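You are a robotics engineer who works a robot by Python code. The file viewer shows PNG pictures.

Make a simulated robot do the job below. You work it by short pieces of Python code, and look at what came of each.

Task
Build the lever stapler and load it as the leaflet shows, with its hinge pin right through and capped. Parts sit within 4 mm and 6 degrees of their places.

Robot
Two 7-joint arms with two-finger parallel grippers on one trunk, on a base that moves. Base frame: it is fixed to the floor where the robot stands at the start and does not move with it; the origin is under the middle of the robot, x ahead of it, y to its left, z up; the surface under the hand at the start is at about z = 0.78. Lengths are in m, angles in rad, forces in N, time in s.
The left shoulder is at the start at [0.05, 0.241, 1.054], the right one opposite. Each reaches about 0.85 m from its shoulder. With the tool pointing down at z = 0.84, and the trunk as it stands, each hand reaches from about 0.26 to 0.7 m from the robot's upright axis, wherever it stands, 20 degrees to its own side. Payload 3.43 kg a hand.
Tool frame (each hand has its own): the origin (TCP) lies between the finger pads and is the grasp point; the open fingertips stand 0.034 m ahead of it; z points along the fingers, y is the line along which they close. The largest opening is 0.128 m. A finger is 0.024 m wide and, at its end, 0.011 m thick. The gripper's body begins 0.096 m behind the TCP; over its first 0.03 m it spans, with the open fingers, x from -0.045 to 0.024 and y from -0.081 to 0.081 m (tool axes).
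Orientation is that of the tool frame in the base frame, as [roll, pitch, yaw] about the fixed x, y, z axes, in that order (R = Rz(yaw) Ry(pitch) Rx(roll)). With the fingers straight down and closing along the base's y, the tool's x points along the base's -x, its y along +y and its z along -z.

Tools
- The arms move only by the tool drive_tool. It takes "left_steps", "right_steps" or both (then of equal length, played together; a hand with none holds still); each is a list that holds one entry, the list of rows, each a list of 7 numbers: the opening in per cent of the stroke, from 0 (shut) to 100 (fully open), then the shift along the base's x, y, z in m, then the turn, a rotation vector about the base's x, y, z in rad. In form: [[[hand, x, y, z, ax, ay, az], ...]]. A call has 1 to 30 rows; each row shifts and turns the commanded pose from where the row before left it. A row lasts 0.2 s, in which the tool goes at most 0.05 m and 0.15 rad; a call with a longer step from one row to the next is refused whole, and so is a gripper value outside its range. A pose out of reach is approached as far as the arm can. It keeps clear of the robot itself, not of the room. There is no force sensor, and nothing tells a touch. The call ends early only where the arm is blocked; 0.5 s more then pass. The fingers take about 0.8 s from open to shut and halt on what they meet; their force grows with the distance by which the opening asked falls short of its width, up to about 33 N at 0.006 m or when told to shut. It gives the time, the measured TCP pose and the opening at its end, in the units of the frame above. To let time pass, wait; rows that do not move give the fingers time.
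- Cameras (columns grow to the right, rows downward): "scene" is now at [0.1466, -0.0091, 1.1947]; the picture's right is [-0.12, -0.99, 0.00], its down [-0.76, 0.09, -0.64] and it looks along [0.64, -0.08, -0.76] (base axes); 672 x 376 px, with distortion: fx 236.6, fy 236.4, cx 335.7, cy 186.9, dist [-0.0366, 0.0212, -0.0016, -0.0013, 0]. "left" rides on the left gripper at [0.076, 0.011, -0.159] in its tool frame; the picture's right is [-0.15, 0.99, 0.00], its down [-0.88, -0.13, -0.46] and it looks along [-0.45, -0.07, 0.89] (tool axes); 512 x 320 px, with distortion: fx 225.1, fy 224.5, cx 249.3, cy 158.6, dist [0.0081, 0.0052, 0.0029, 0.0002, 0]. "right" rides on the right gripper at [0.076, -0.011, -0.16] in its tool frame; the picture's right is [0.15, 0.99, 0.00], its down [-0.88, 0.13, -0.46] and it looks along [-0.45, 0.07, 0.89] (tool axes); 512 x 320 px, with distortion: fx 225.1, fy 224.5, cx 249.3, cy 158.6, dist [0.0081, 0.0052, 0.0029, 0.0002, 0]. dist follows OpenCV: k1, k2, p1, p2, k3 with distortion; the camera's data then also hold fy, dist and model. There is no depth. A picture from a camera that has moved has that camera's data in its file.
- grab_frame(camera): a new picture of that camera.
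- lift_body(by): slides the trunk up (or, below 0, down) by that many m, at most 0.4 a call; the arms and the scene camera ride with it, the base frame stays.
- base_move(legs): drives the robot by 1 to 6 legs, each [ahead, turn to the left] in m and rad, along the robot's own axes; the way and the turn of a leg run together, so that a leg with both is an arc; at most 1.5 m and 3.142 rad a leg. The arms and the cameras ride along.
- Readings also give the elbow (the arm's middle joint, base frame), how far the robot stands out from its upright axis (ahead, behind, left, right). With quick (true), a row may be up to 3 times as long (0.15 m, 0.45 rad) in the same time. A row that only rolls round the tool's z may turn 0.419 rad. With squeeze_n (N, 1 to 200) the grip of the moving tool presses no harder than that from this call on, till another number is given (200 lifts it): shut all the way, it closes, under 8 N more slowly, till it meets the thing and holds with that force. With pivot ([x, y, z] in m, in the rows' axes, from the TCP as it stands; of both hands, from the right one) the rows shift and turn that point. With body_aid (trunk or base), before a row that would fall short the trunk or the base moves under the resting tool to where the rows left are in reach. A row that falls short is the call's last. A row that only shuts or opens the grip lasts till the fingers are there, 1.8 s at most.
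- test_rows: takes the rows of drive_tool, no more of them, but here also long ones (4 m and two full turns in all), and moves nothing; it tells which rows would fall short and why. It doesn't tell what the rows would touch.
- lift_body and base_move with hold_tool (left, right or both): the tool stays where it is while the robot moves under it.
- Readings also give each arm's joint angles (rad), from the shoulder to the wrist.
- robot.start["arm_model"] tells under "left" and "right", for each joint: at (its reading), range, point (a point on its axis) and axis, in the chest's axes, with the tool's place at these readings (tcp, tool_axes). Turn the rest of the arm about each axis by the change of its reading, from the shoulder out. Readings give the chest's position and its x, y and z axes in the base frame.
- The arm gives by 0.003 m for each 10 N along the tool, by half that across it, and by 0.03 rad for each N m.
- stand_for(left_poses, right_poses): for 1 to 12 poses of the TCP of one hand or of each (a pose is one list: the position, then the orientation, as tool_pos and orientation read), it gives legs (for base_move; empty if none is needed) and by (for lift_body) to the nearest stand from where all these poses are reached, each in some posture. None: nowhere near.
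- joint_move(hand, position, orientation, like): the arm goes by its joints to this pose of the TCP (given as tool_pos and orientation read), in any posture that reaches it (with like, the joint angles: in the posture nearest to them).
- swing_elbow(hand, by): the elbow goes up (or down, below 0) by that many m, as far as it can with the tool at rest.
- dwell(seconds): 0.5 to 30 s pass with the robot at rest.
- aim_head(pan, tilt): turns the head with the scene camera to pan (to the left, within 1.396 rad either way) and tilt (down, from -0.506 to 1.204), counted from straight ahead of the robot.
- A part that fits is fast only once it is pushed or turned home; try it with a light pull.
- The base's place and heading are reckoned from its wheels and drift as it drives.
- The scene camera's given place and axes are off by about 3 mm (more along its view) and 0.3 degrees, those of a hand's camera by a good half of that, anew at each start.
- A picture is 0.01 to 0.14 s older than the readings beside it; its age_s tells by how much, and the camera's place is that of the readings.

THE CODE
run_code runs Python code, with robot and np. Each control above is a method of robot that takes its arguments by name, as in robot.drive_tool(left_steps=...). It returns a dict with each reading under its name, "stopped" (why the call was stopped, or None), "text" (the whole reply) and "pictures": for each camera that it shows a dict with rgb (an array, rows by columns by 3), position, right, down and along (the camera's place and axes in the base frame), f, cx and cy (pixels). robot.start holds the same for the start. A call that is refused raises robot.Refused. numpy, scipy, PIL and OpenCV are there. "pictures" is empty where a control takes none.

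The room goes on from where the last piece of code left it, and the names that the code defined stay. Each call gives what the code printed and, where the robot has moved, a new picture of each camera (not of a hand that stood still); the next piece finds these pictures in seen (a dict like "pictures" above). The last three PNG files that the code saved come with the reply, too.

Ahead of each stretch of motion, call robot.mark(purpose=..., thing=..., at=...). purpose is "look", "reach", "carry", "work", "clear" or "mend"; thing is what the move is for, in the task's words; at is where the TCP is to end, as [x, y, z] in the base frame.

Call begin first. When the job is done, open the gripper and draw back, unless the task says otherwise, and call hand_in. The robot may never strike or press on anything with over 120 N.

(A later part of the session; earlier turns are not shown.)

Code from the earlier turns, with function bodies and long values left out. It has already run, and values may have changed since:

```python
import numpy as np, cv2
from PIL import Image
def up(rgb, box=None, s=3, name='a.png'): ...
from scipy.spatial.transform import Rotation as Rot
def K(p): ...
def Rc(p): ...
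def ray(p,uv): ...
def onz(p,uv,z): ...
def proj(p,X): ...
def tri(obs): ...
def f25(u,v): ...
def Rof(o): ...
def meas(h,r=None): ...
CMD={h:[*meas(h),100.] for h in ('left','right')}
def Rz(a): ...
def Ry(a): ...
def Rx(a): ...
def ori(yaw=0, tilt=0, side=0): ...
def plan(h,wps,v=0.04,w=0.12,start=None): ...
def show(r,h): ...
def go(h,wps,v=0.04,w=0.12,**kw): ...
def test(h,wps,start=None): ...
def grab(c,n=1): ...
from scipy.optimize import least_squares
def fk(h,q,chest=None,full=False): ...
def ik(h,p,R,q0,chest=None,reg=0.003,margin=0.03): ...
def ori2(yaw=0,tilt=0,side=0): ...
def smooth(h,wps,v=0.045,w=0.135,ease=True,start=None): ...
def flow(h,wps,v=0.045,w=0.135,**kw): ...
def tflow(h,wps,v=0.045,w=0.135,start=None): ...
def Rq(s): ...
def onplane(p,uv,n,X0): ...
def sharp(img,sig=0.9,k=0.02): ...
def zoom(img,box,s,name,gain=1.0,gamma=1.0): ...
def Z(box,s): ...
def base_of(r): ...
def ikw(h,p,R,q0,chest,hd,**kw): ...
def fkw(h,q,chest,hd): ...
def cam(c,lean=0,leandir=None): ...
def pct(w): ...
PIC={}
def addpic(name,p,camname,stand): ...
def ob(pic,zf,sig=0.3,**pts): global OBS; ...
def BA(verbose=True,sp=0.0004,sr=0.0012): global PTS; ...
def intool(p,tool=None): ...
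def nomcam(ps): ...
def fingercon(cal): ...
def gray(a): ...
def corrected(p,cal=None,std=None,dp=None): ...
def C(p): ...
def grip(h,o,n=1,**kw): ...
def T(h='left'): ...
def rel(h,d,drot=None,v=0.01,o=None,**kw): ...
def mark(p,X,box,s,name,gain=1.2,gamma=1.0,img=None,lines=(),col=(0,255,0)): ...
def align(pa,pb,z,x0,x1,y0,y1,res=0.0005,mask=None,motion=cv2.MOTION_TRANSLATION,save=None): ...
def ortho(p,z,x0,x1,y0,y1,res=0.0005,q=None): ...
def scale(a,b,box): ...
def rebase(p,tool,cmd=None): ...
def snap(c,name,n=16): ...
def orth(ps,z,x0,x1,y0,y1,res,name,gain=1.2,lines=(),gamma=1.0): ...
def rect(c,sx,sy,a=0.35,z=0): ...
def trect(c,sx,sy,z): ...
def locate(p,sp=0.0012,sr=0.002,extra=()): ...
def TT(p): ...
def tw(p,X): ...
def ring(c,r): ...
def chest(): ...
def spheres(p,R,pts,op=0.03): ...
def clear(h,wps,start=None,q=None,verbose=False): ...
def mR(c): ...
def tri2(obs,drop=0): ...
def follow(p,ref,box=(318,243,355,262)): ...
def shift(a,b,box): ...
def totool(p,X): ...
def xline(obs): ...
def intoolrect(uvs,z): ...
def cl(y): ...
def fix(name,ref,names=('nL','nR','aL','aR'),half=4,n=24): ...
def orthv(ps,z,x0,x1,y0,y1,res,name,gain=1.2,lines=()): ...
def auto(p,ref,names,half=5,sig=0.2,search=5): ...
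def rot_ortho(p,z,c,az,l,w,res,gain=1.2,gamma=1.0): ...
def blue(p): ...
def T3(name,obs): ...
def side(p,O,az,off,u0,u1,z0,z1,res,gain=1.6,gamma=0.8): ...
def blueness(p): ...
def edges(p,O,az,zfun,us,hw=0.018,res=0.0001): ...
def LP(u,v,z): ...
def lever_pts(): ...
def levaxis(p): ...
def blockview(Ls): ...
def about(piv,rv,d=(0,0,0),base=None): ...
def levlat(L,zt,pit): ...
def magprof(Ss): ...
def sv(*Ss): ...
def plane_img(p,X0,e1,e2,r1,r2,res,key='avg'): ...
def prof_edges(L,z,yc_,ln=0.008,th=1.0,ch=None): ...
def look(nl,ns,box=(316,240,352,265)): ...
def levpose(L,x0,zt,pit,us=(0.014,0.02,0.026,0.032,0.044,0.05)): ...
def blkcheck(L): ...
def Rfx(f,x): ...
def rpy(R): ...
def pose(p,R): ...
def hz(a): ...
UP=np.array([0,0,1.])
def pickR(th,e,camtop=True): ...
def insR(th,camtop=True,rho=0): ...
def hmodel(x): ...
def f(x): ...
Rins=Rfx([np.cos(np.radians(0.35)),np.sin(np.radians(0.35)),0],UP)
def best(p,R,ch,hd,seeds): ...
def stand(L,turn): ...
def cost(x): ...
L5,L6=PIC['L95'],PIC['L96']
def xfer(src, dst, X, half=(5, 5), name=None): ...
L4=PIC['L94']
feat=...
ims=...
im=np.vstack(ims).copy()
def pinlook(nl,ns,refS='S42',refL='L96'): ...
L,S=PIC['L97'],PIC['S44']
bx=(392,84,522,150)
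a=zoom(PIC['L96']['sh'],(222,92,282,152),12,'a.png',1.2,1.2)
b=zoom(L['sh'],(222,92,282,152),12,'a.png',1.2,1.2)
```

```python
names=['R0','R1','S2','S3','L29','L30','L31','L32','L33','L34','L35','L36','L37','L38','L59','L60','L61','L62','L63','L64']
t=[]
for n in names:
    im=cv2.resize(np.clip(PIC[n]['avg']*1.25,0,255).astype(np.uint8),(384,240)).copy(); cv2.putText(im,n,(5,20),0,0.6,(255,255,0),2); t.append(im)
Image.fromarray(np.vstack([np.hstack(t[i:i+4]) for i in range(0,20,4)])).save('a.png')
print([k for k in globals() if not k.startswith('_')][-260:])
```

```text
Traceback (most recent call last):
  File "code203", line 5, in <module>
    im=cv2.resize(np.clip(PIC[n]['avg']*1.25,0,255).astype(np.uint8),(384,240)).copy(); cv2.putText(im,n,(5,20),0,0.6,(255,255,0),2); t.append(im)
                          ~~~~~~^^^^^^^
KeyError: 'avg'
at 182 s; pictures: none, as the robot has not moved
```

```python
t=[]
for n in names:
    p=PIC[n]; src=p['avg'] if 'avg' in p else p['rgb']
    im=cv2.resize(np.clip(src*1.25,0,255).astype(np.uint8),(384,240)).copy(); cv2.putText(im,n,(5,20),0,0.6,(255,255,0),2); t.append(im)
Image.fromarray(np.vstack([np.hstack(t[i:i+4]) for i in range(0,20,4)])).save('a.png')
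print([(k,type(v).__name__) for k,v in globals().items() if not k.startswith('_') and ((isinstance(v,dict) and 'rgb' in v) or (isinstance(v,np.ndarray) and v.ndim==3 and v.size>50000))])
import os; print(os.listdir('.'))
```

```text
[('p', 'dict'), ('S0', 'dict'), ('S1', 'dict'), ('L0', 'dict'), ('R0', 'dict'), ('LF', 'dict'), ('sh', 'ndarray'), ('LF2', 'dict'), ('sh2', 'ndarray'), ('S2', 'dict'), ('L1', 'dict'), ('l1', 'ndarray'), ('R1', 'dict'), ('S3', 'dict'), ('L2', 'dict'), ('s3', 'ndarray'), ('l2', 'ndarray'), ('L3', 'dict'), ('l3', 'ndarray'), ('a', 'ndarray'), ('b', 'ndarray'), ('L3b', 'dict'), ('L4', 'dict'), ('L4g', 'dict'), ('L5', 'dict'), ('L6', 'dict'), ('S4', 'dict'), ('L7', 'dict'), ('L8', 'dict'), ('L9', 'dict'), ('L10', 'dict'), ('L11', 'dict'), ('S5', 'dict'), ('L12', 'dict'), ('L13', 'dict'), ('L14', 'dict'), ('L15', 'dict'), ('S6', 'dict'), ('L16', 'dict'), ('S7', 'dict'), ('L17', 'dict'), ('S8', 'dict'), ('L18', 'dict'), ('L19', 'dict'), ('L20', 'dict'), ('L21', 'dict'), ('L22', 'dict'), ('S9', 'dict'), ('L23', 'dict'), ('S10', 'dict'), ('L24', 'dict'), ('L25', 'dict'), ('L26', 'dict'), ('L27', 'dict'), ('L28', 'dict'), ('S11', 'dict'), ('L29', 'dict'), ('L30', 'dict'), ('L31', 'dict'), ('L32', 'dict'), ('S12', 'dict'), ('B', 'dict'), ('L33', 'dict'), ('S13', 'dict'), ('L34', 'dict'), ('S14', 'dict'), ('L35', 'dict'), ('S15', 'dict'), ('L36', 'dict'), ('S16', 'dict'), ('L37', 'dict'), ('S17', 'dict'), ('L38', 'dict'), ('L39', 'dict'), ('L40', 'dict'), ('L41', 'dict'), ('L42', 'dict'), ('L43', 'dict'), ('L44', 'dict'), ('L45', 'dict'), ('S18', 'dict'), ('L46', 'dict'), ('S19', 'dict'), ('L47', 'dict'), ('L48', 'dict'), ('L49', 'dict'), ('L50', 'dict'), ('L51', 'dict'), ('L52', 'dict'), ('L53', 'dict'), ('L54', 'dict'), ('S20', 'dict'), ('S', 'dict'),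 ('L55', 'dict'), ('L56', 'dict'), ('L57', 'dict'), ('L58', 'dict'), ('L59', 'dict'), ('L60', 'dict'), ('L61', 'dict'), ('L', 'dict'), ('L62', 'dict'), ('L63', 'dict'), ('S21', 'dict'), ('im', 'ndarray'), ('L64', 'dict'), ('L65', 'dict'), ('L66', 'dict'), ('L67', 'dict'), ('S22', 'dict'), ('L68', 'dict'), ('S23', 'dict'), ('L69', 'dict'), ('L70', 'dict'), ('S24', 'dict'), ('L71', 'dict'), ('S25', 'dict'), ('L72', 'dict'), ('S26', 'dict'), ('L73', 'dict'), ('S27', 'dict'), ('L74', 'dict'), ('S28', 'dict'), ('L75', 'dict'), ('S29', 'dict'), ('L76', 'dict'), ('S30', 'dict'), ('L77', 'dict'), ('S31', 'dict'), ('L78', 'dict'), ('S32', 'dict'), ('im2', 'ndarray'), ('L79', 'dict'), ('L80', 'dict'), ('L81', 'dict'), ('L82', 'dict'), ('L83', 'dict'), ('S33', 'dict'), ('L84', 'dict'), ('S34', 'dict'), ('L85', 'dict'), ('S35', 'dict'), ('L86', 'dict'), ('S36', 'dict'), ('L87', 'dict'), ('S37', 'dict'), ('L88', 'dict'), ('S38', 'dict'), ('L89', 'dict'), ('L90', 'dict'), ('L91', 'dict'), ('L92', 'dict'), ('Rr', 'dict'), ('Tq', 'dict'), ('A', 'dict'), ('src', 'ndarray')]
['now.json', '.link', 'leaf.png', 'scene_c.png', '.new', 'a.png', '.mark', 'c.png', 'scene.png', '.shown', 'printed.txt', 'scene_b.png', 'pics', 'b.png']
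at 182 s; pictures: a.png
```

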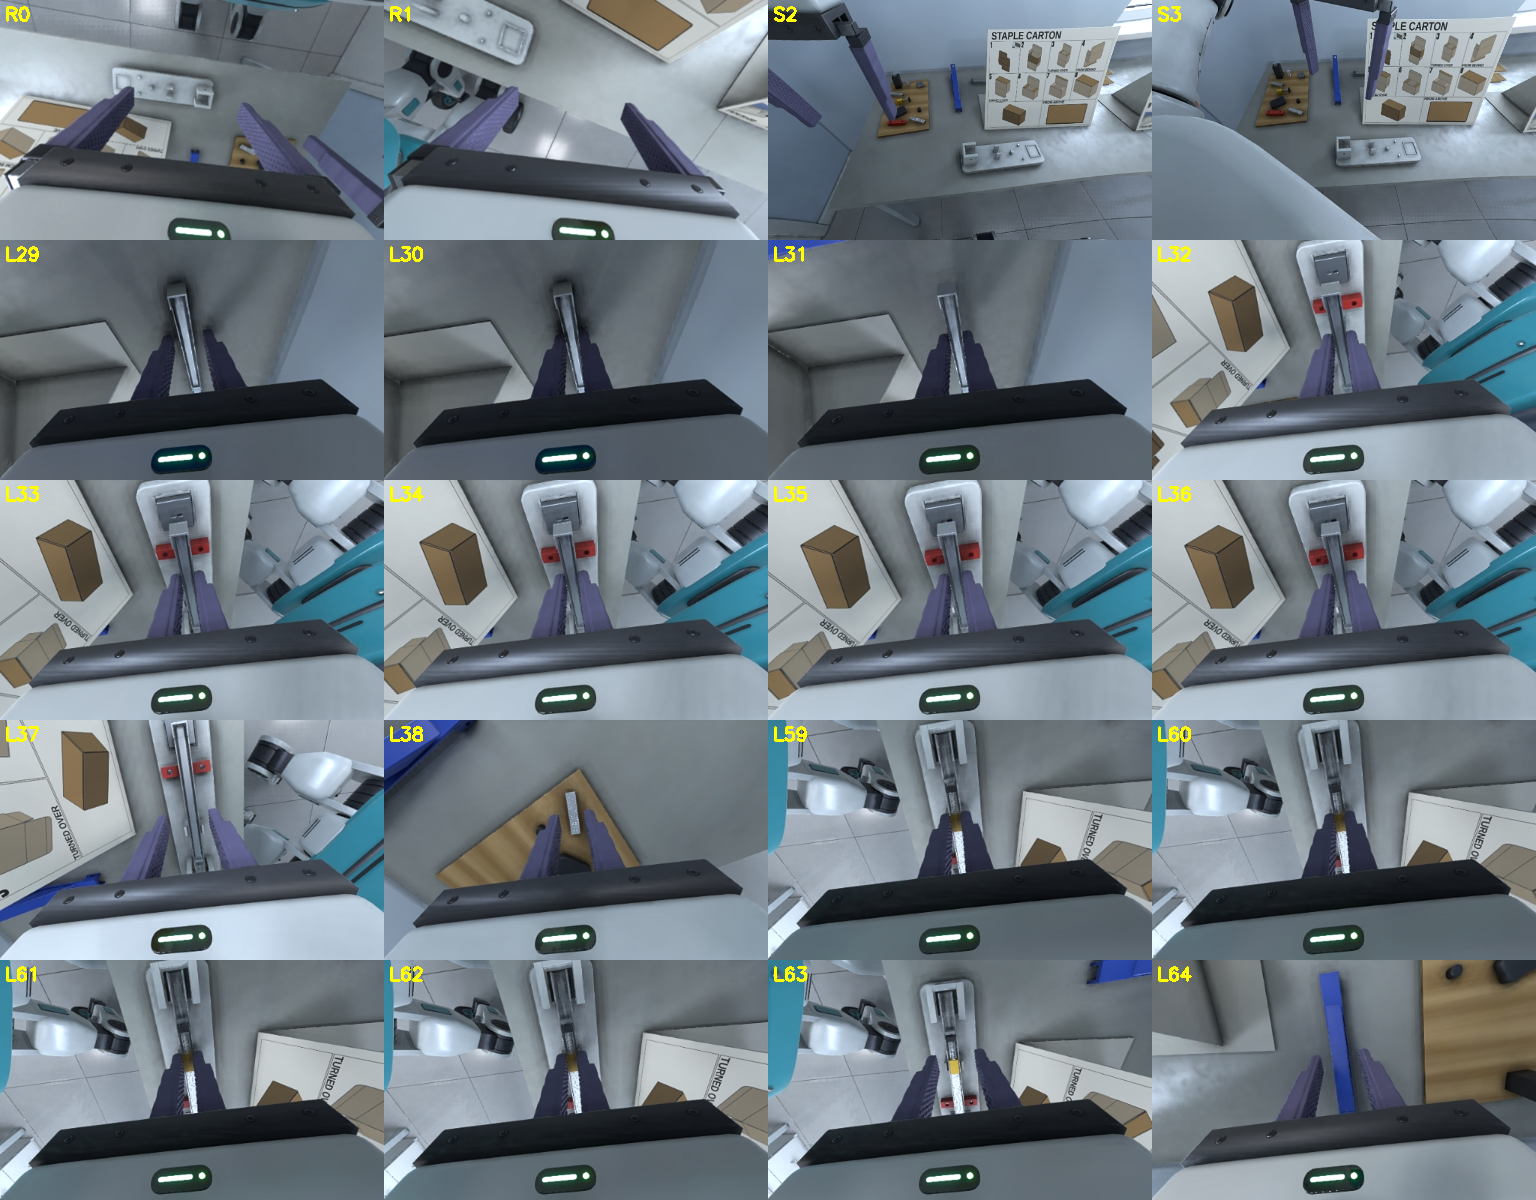

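```python
print(Image.open('leaf.png').size)
Image.open('leaf.png').save('c.png')
ims=[]
for n in ('L60','L62','L63'):
    ims.append(np.clip(255*(np.clip(ortho(PIC[n],0.838,0.318,0.373,-0.10,-0.035,0.00012)*1.8,0,255)/255)**0.8,0,255).astype(np.uint8))
im=np.hstack(ims).copy(); Image.fromarray(im).save('a.png')
ims=[zoom(PIC[n]['sh'],(215,0,275,70),9,'b.png',1.7,0.8) for n in ('L60','L62')]+[zoom(PIC['L63']['sh'],(210,22,270,92),9,'b.png',1.5,0.8)]
Image.fromarray(np.hstack(ims)).save('b.png')
```

```text
(1792, 840)
at 182 s; pictures: c.png, a.png, b.png
```

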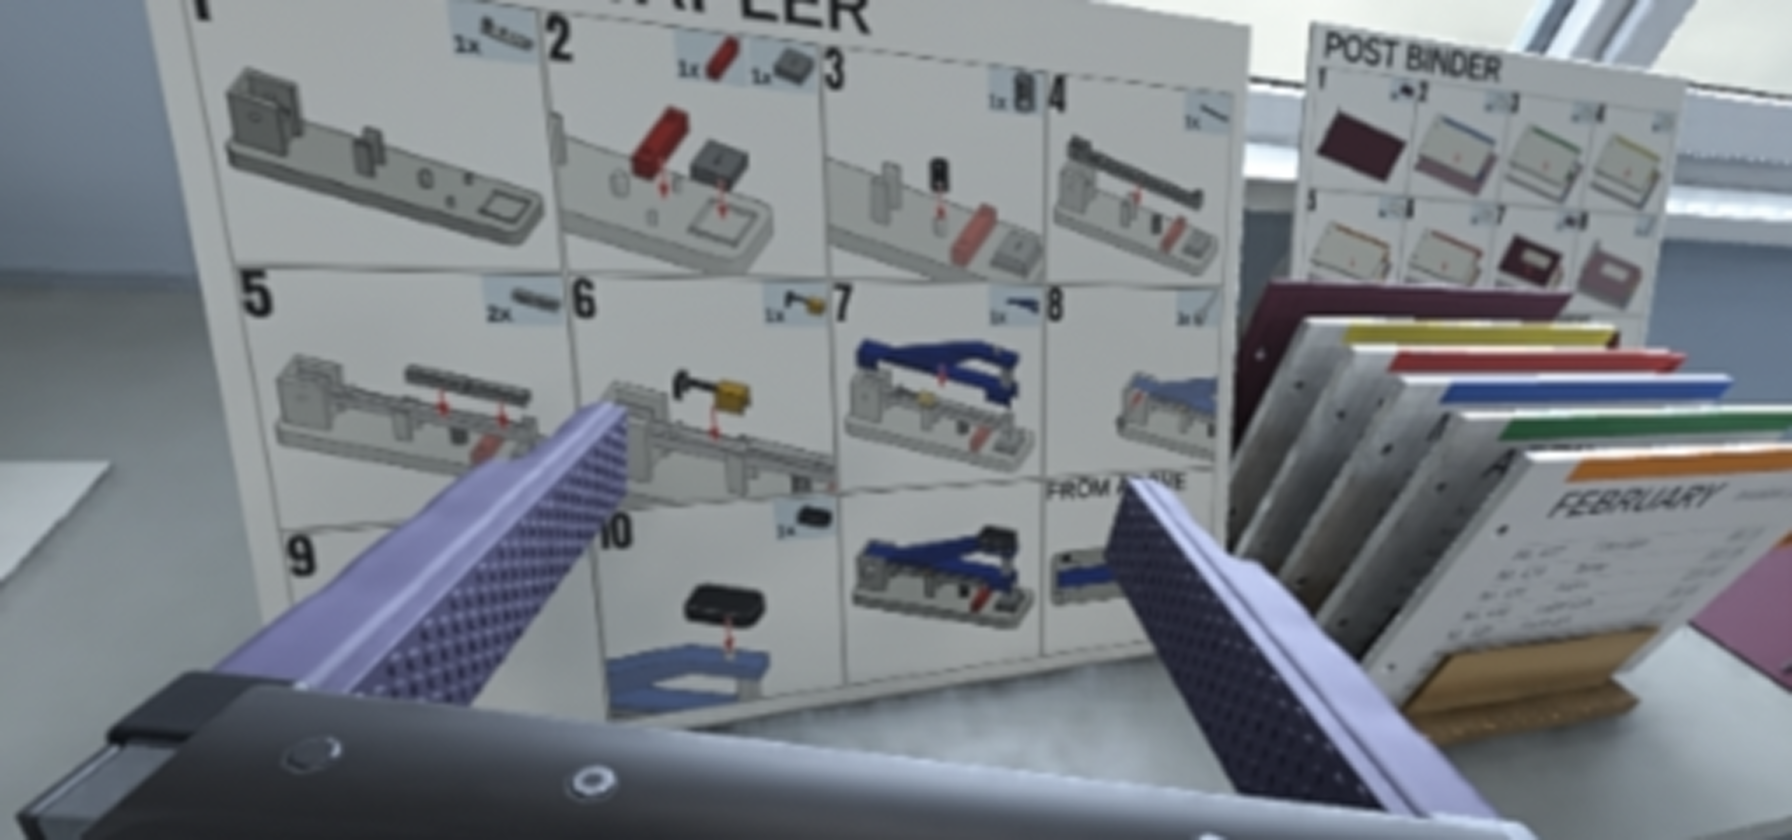

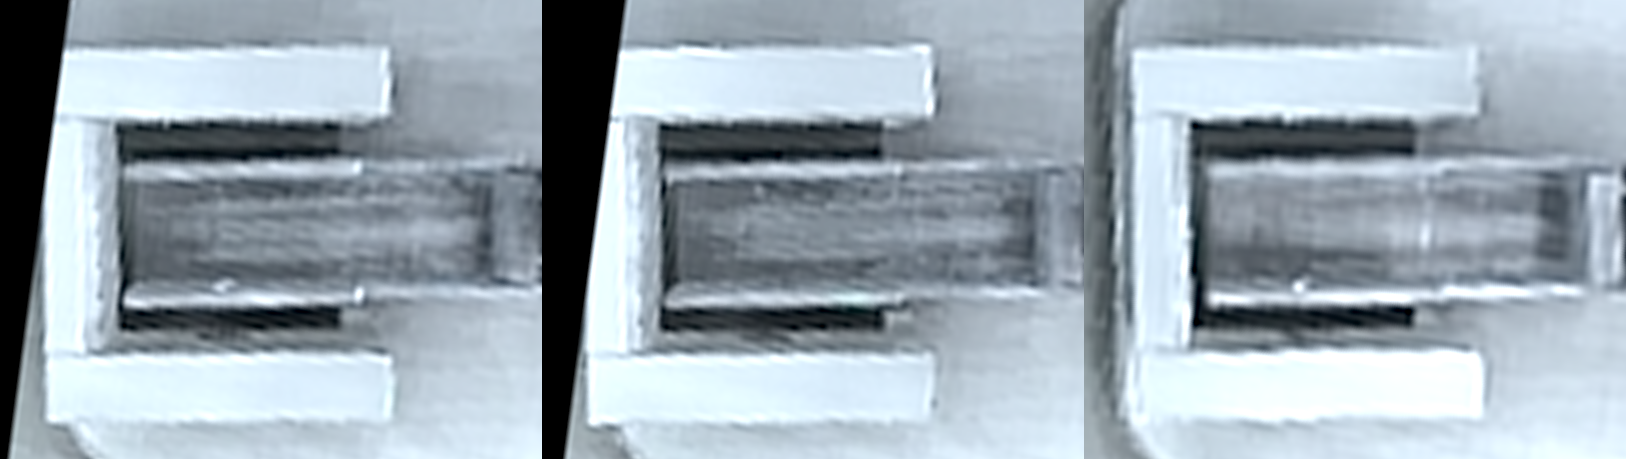

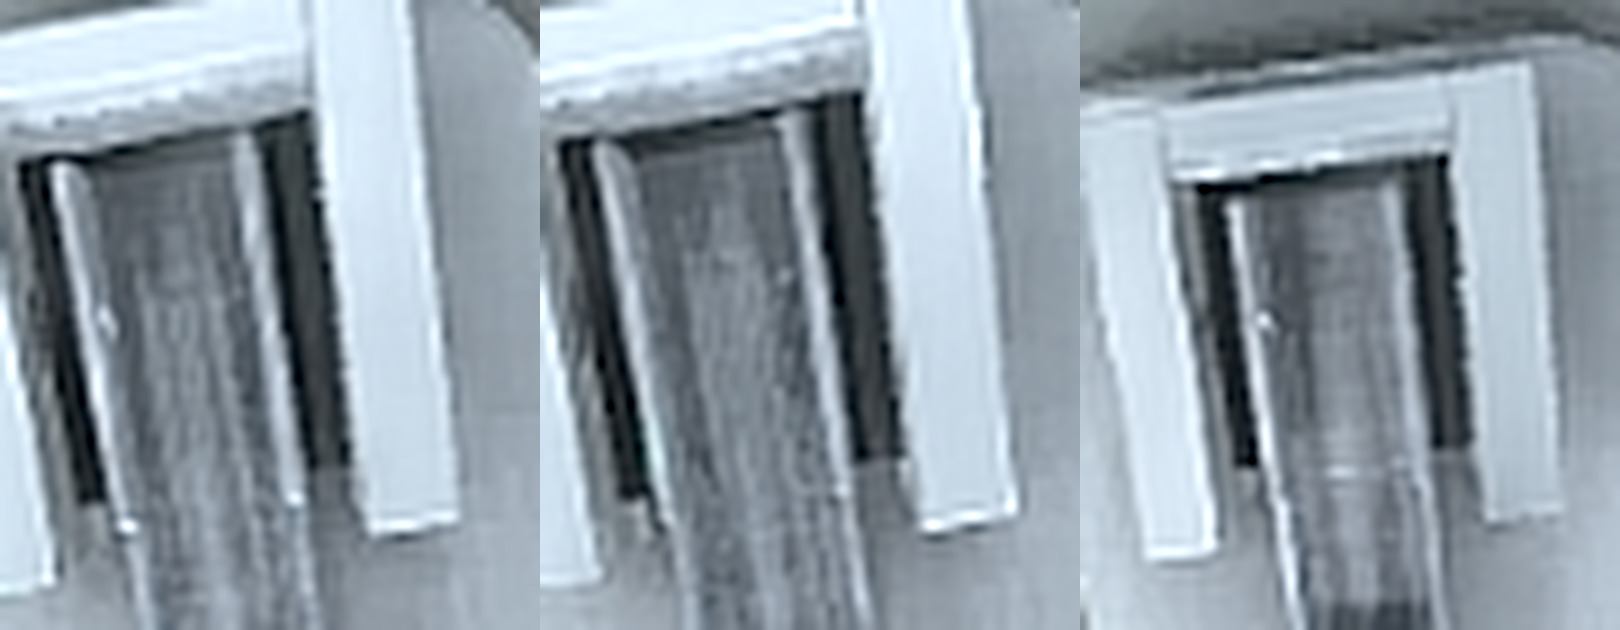

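```python
from scipy.ndimage import map_coordinates, gaussian_filter
def hpimg(p):
    if 'hp' not in p:
        g=np.log(gray(p['avg']).astype(float)+10); p['hp']=gaussian_filter(g,0.6)-gaussian_filter(g,4)
    return p['hp']
def patch(ref,box,n,X0):
    U,V=np.meshgrid(np.arange(box[0],box[2],1.0),np.arange(box[1],box[3],1.0)); q=C(ref)
    X=np.array([onplane(q,uv,n,X0) for uv in zip(U.ravel(),V.ravel())]); return X,map_coordinates(hpimg(ref),[V.ravel(),U.ravel()],order=1)
def samp(p,q,X):
    uv=proj(q,X); return map_coordinates(hpimg(p),[uv[:,1],uv[:,0]],order=1,mode='nearest')
def reg(p,patches,dp0):
    def f(dp):
        q=corrected(p,dp=dp); return np.concatenate([w*(samp(p,q,X)-v) for X,v,w in patches])
    s=least_squares(f,dp0,x_scale=0.001,diff_step=None,jac='3-point',loss='soft_l1',f_scale=0.05); p['dp']=s.x; return s.x,np.sqrt(np.mean(s.fun**2))
L4=PIC['L94']; L7=PIC['L97']
ex=[1,0,0]
PAT=[(*patch(L4,(231,95,268,106),[0,0,1],[0,0,0.8463]),1.0),(*patch(L4,(296,136,372,149),ex,[0.309,0,0]),1.0),(*patch(L4,(384,108,404,125),ex,[0.319,0,0]),1.0),(*patch(L4,(315,112,328,129),ex,[0.332,0,0]),1.0),(*patch(L4,(408,104,442,118),ex,[0.331,0,0]),1.0)]
ob('L97',lambda u,v:(222+(u-720)/12,92+v/12),sig=0.25,blk_bn=(815,226),blk_fn=(1260,165),blk_bf=(858,112),blk_ff=(1250,60))
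L7['dp']=np.array([-0.006,-0.003,-0.001,0,0,0.035])
locate(L7,sp=0.01,sr=0.03,extra=[(feat['guide'],np.array([225+525/5,5+648/5]),0.7),(feat['redc'],np.array([225+970/5,5+620/5]),0.7),(feat['text'],np.array([225+585/5,5+745/5]),1.5)])
for p in (L5,L6,L7):
    x,e=reg(p,PAT,p['dp']); print(p['name'],np.round(x[:3]*1000,2),np.round(np.degrees(x[3:]),2),e)
    print('  face in tool',totool(p,[0.3242,-0.0615,0.831]),'rot',np.degrees(Rot.from_matrix(TT(p)[1]@Rins.T).as_rotvec()))
ims=[np.clip(plane_img(p,[0.338,-0.035,0.855],[0,-1,0],[0,0,-1],(0,0.14),(0,0.03),0.0001,'sh')*1.4,0,255).astype(np.uint8) for p in (L4,L5,L6,L7)]
im=np.vstack(ims).copy()
for x in range(0,im.shape[1],50): im[::6,x]=(255,255,0)
for y in range(0,im.shape[0],50): im[y,::10]=(255,255,0)
Image.fromarray(im).save('a.png')
```

```text
L97 dp [-7.11 -5.1  -0.96] [ 0.07 -0.11  2.07] res [[-0.12, 0.18], [0.21, -0.32], [0.2, 0.47], [-0.23, -0.55], [0.39, 1.54], [-0.33, 0.37], [-2.14, -0.49]]
  true TCP [ 0.2502 -0.0651  0.8318] cmd [ 0.258  -0.06    0.8332] t2 [ 0.2572 -0.0595  0.8339]
L95 [ 2.37 -1.77 -3.27] [-0.05 -0.96 -0.1 ] 0.045840076438620994
  face in tool [[ 0.0009 -0.0003  0.0925]] rot [ 0.0269 -0.8552 -0.0553]
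L96 [ 0.15 -3.55 -3.08] [-0.07 -1.46  0.32] 0.05159835096258359
  face in tool [[ 0.0005 -0.0007  0.0737]] rot [ 0.1034 -1.2999  0.5968]
L97 [-6.49 -5.47 -3.03] [-0.1  -1.07  1.94] 0.056565234119986256
  face in tool [[-0.     -0.0008  0.0735]] rot [ 0.0728 -0.9594  2.0987]
at 182 s; pictures: a.png
```

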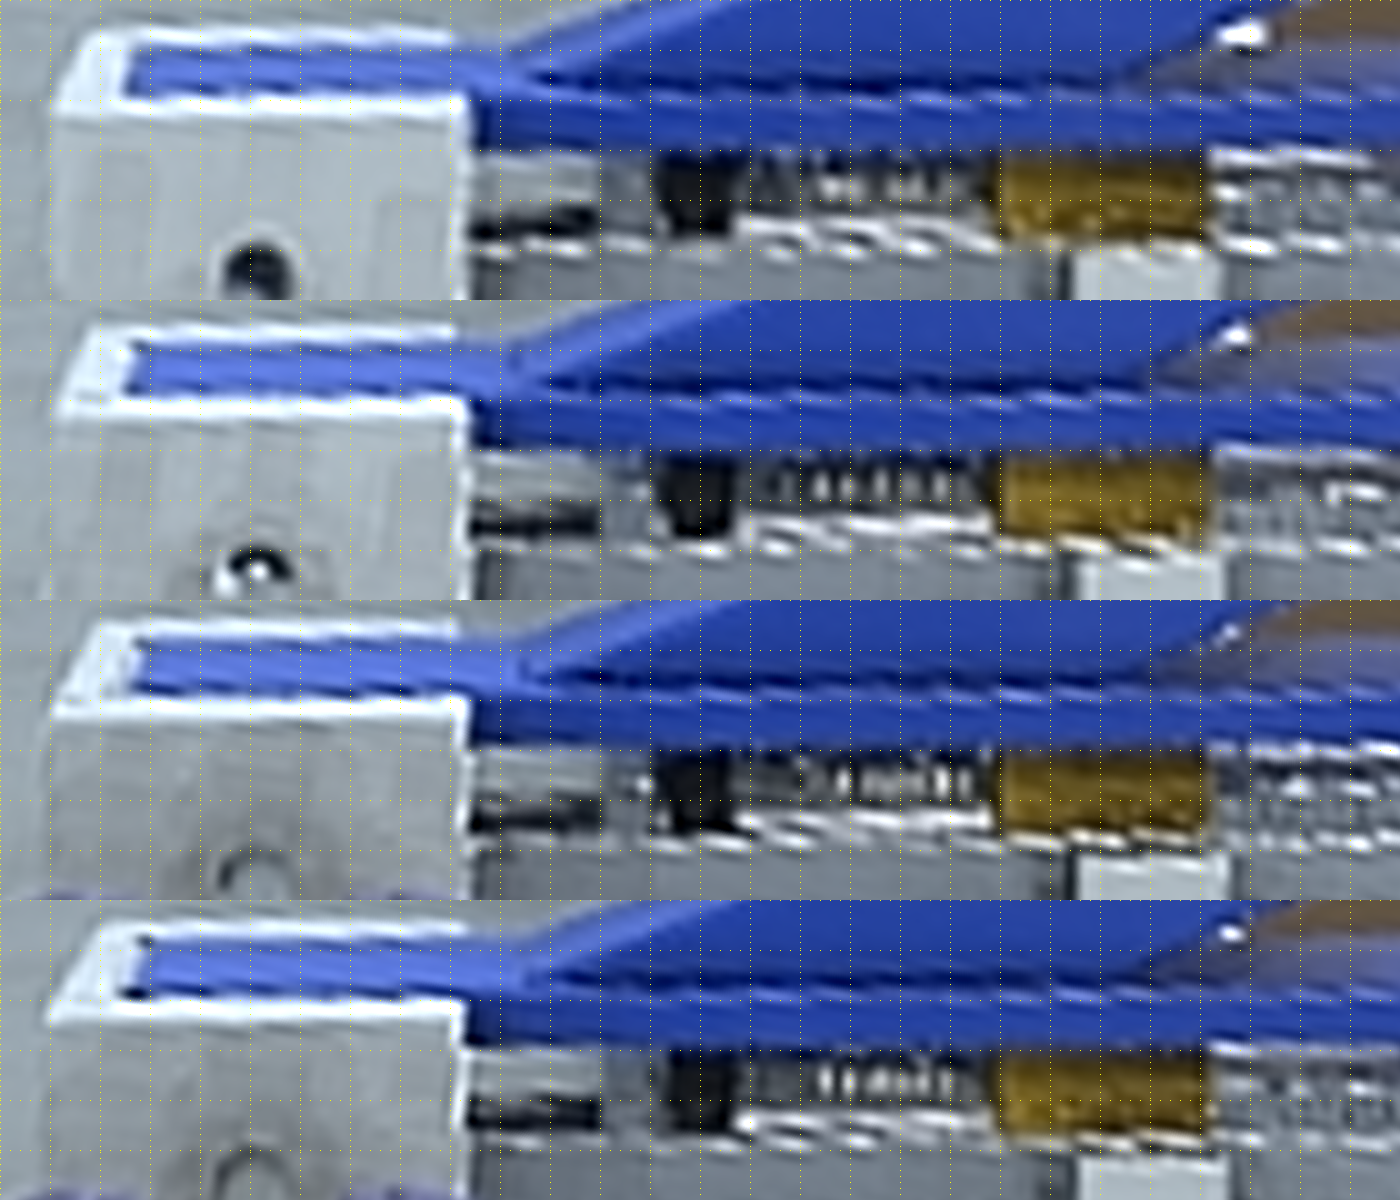

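```python
def pinswing(yaw,pitch=0,d=(0,0,0),zp=0.0775):
    p,R,_=CMD['left']; piv=p+R[:,2]*zp
    D=Rot.from_rotvec(np.radians(yaw)*UP).as_matrix()@Rot.from_rotvec(np.radians(pitch)*-R[:,1]).as_matrix()
    return (piv+D@(p-piv)+np.array(d),D@R,None)
def pinlook(nl,ns):
    prev=PIC[PL[0]]; L=snap('left',nl,32); S=snap('scene',ns,32); S['sh']=sharp(S['avg'],0.55,0.03)
    # start: stapler assumed not to have moved since the last picture
    best_=None
    for back in (0,0.5,1):
        dpp=prev['dp'].copy(); mv=(L['tool'][0]-prev['tool'][0]); fw=L['tool'][1][:,2]; adv=mv@fw
        Dp=Rot.from_rotvec(dpp[3:]).as_matrix(); dpp[:3]+=Dp@mv-mv-back*adv*fw; dpp[5]+=back*adv/0.22
        x,e=reg(L,PAT,dpp)
        if best_ is None or e<best_[1]: best_=(x.copy(),e)
    L['dp']=best_[0]; PL[0]=nl
    print(nl,np.round(L['dp'][:3]*1000,2),np.round(np.degrees(L['dp'][3:]),2),round(best_[1],3),'face in tool',totool(L,[0.3242,-0.0615,0.831]),'rel rot',np.round(np.degrees(Rot.from_matrix(TT(L)[1]@Rins.T).as_rotvec()),2))
    ims=[np.clip(plane_img(p,[0.338,-0.035,0.855],[0,-1,0],[0,0,-1],(0,0.14),(0,0.035),0.0001,'sh')*1.4,0,255).astype(np.uint8) for p in (L4,prev,L)]
    im=np.vstack(ims).copy()
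    for x in range(0,im.shape[1],50): im[::6,x]=(255,255,0)
    for y in range(0,im.shape[0],50): im[y,::10]=(255,255,0)
    Image.fromarray(im).save('c.png')
    zoom(L['sh'],(216,88,288,156),12,'a.png',1.2,1.2); zoom(S['sh'],(392,84,522,150),8,'b.png',1.2)
    return L,S
PL=['L97']
wp=pinswing(-6.6,0,(0,-0.0003,0)); print(wp[0])
t=test('left',[wp]); 
if 'every row' in t['text']:
    robot.mark(purpose='mend',thing='hinge pin',at=wp[0].tolist())
    r=go('left',[wp],v=0.004,w=0.03)
    L,S=pinlook('L98','S45')
```

```text
[ 0.2585 -0.0514  0.8332]
every row is in reach
left t 182.9 pos [ 0.2594 -0.0518  0.8325] err(mm) [ 0.9 -0.4 -0.7] rot err(deg) [0.23 0.14 0.21] open 0.0147 stopped None
  joints [0.433, -0.059, -0.831, 1.475, -1.23, -1.356, -1.815] elbow [-0.0166, 0.2678, 0.7801] chest [-0.2901, 0.2022, 1.0551]
L98 [-7.36 -5.15 -3.2 ] [-0.09 -1.47  2.02] 0.071 face in tool [[-0.0001 -0.0004  0.0727]] rel rot [ 0.17 -1.43 -4.43]
at 183 s; pictures: scene, left, c.png, a.png, b.png
```

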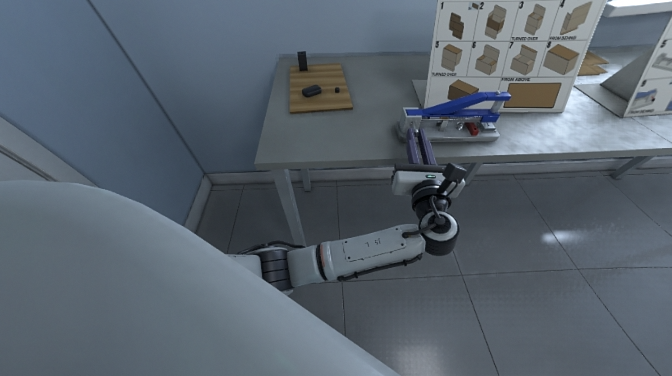

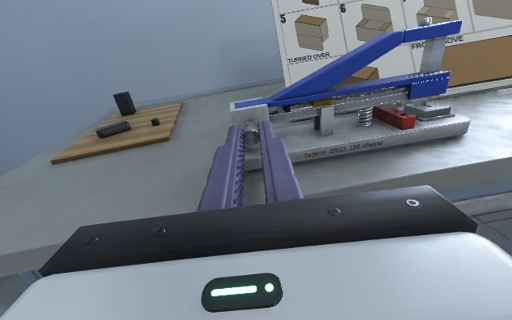

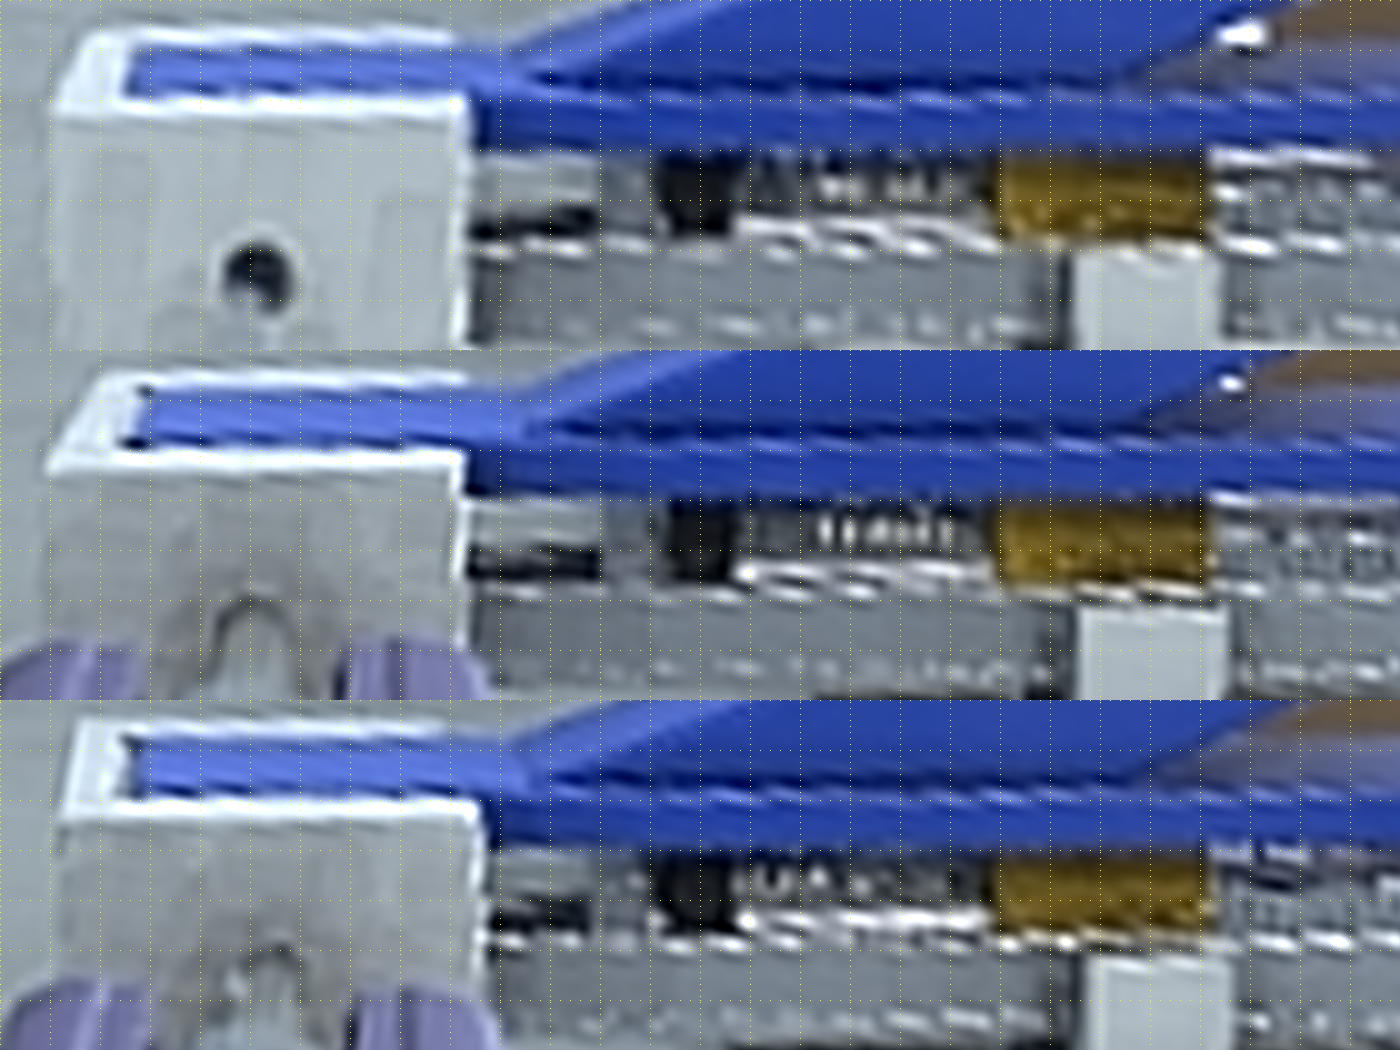

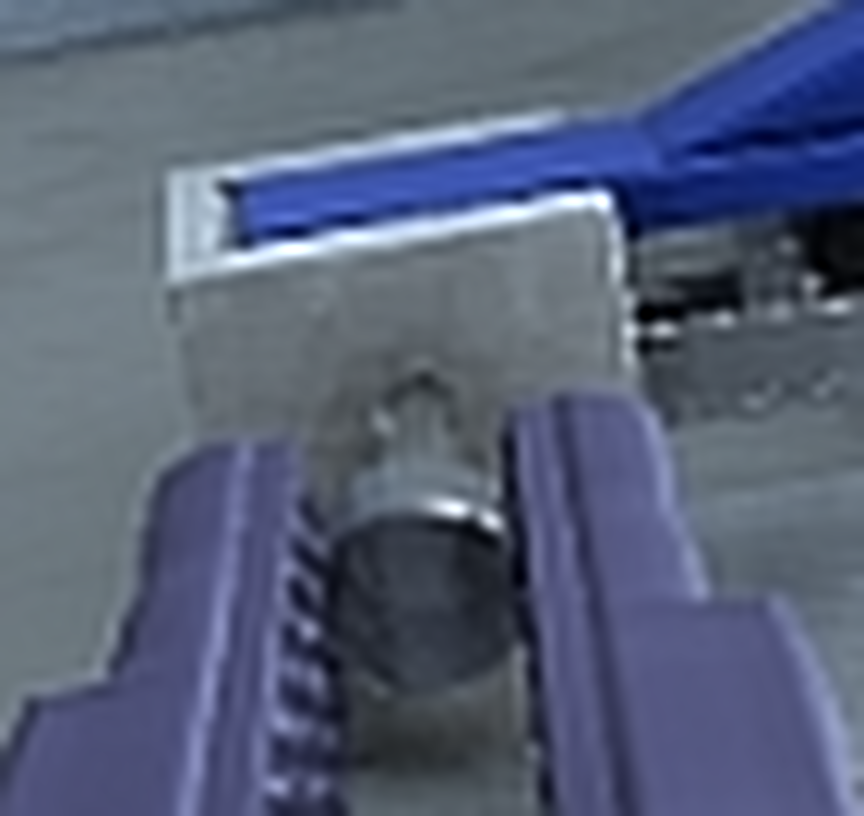

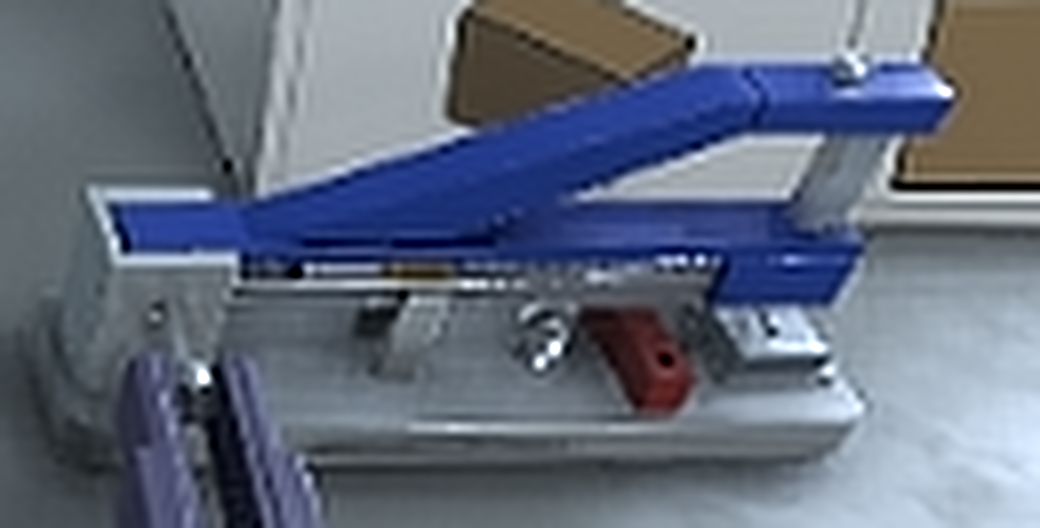

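```python
robot.mark(purpose='work',thing='hinge pin',at=(CMD['left'][0]+0.004*CMD['left'][1][:,2]).tolist())
r=rel('left',0.004*CMD['left'][1][:,2],v=0.002)
L,S=pinlook('L99','S46')
```

```text
left t 183.7 pos [ 0.2634 -0.0518  0.833 ] err(mm) [ 1.   0.  -0.2] rot err(deg) [0.11 0.12 0.04] open 0.0147 stopped None
  joints [0.443, -0.058, -0.824, 1.464, -1.223, -1.347, -1.813] elbow [-0.0132, 0.2677, 0.7817] chest [-0.2898, 0.2022, 1.0551]
L99 [-5.28 -5.37 -4.11] [-0.03 -1.99  2.13] 0.068 face in tool [[ 0.0001 -0.0003  0.0666]] rel rot [ 0.18 -1.91 -4.36]
at 184 s; pictures: scene, left, c.png, a.png, b.png
```

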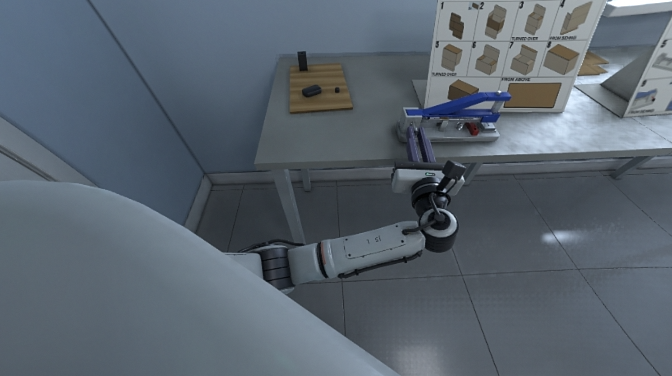

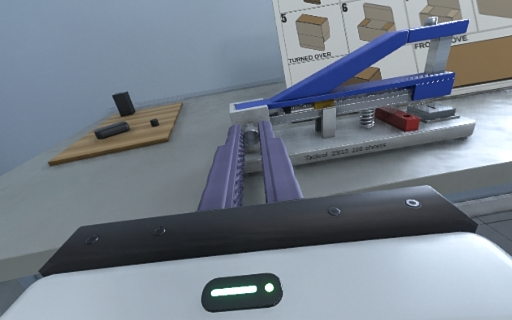

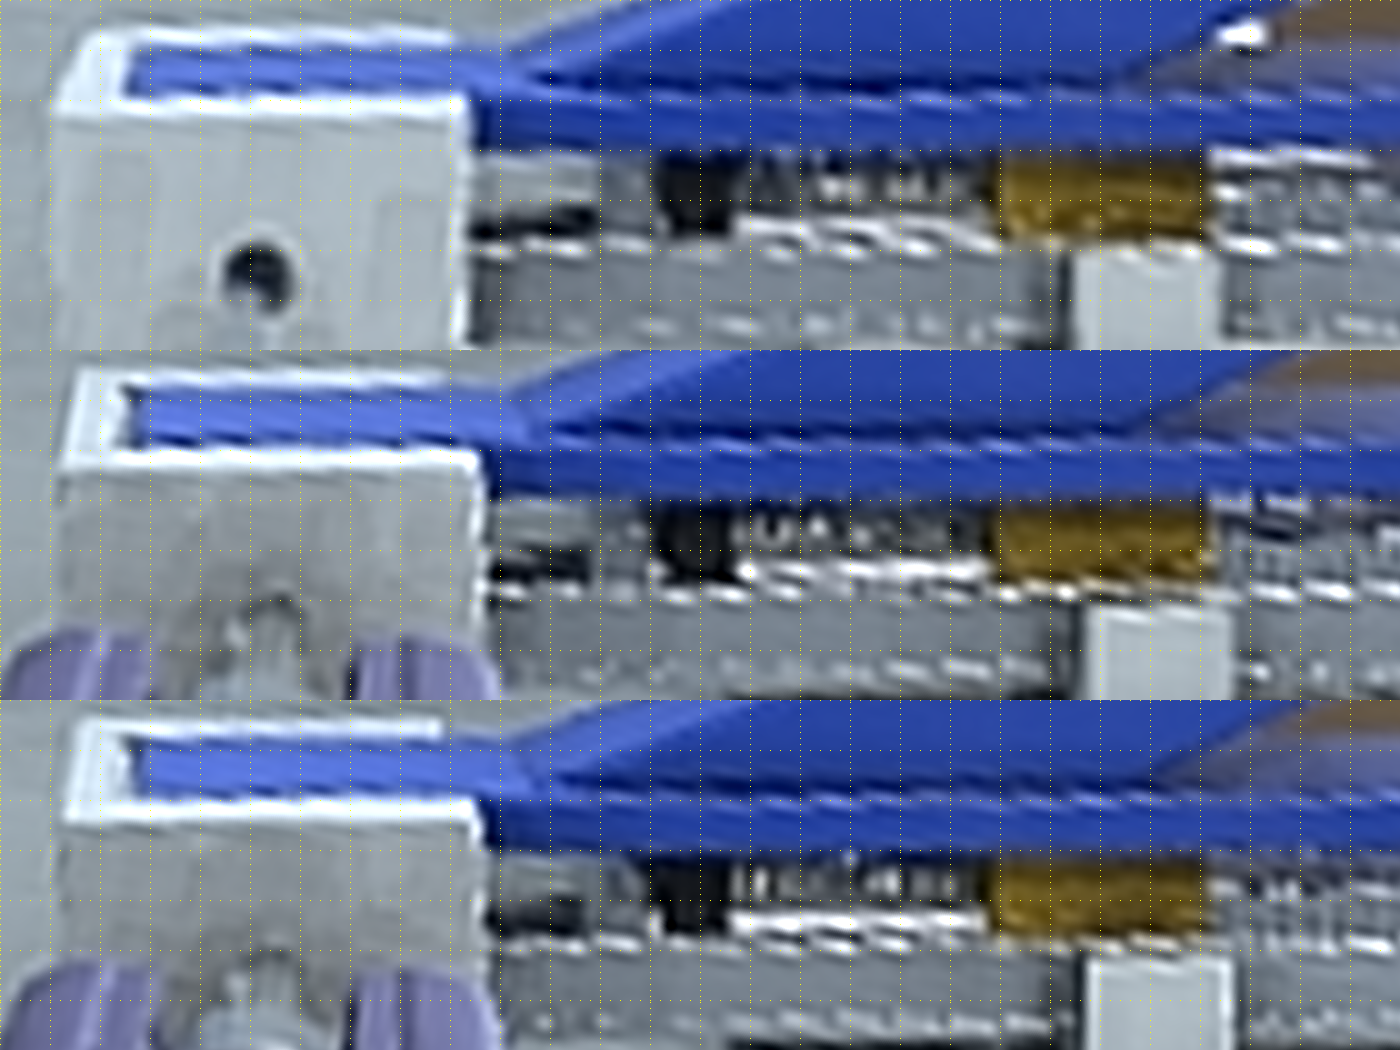

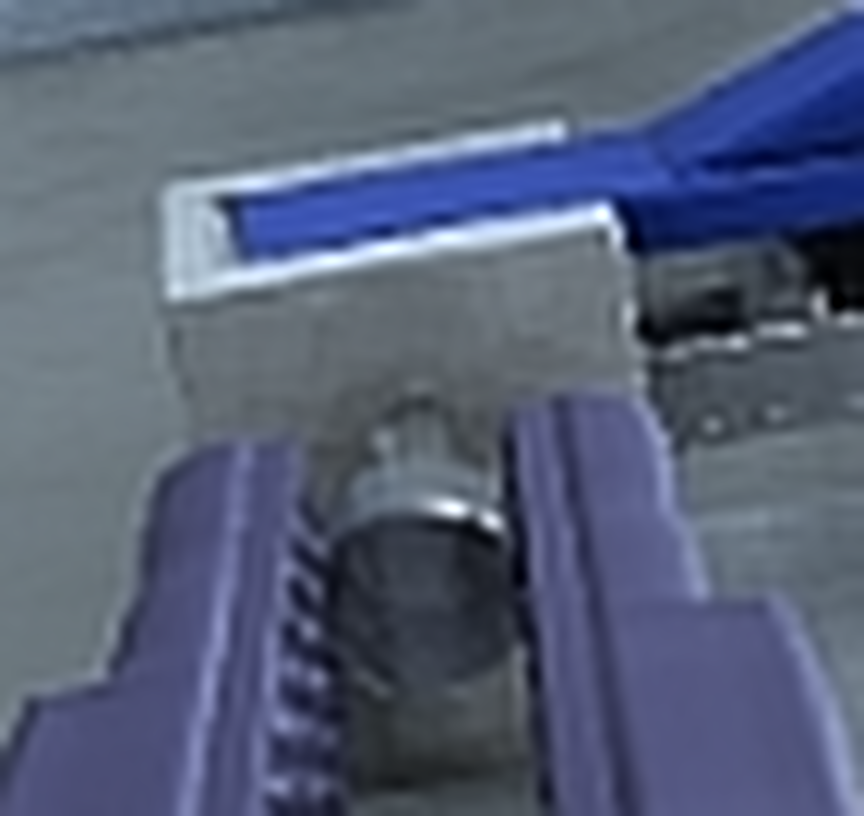

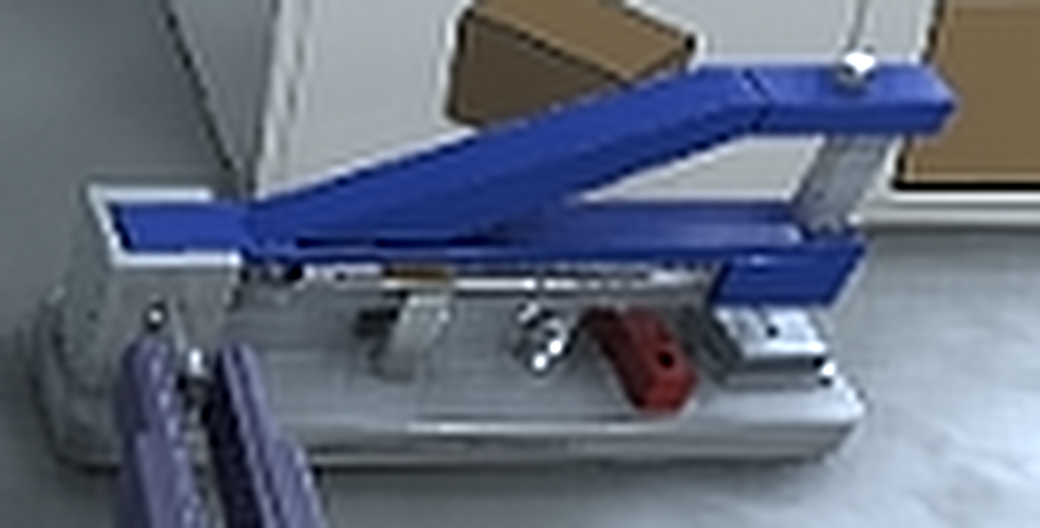

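```python
p1,R1_,_=pinswing(4.3,0,(0,0,0),zp=0.072)
p1=p1+R1_[:,2]*0.003; p2=p1+R1_[:,2]*0.009
robot.mark(purpose='work',thing='hinge pin',at=p2.tolist())
r=go('left',[(p1,R1_,None),(p2,R1_,None)],v=0.003,w=0.03)
L,S=pinlook('L100','S47')
```

```text
left t 185.4 pos [ 0.274  -0.0575  0.8325] err(mm) [-0.   0.1 -0.7] rot err(deg) [ 0.2   0.19 -0.19] open 0.0147 stopped None
  joints [0.496, -0.115, -0.803, 1.346, -1.25, -1.388, -1.777] elbow [-0.0102, 0.2455, 0.7938] chest [-0.2899, 0.2022, 1.0551]
L100 [-5.69 -4.45 -3.16] [-0.11 -1.43  2.06] 0.069 face in tool [[ 0.0004 -0.0005  0.0557]] rel rot [ 0.08 -1.33 -0.32]
at 185 s; pictures: scene, left, c.png, a.png, b.png
```

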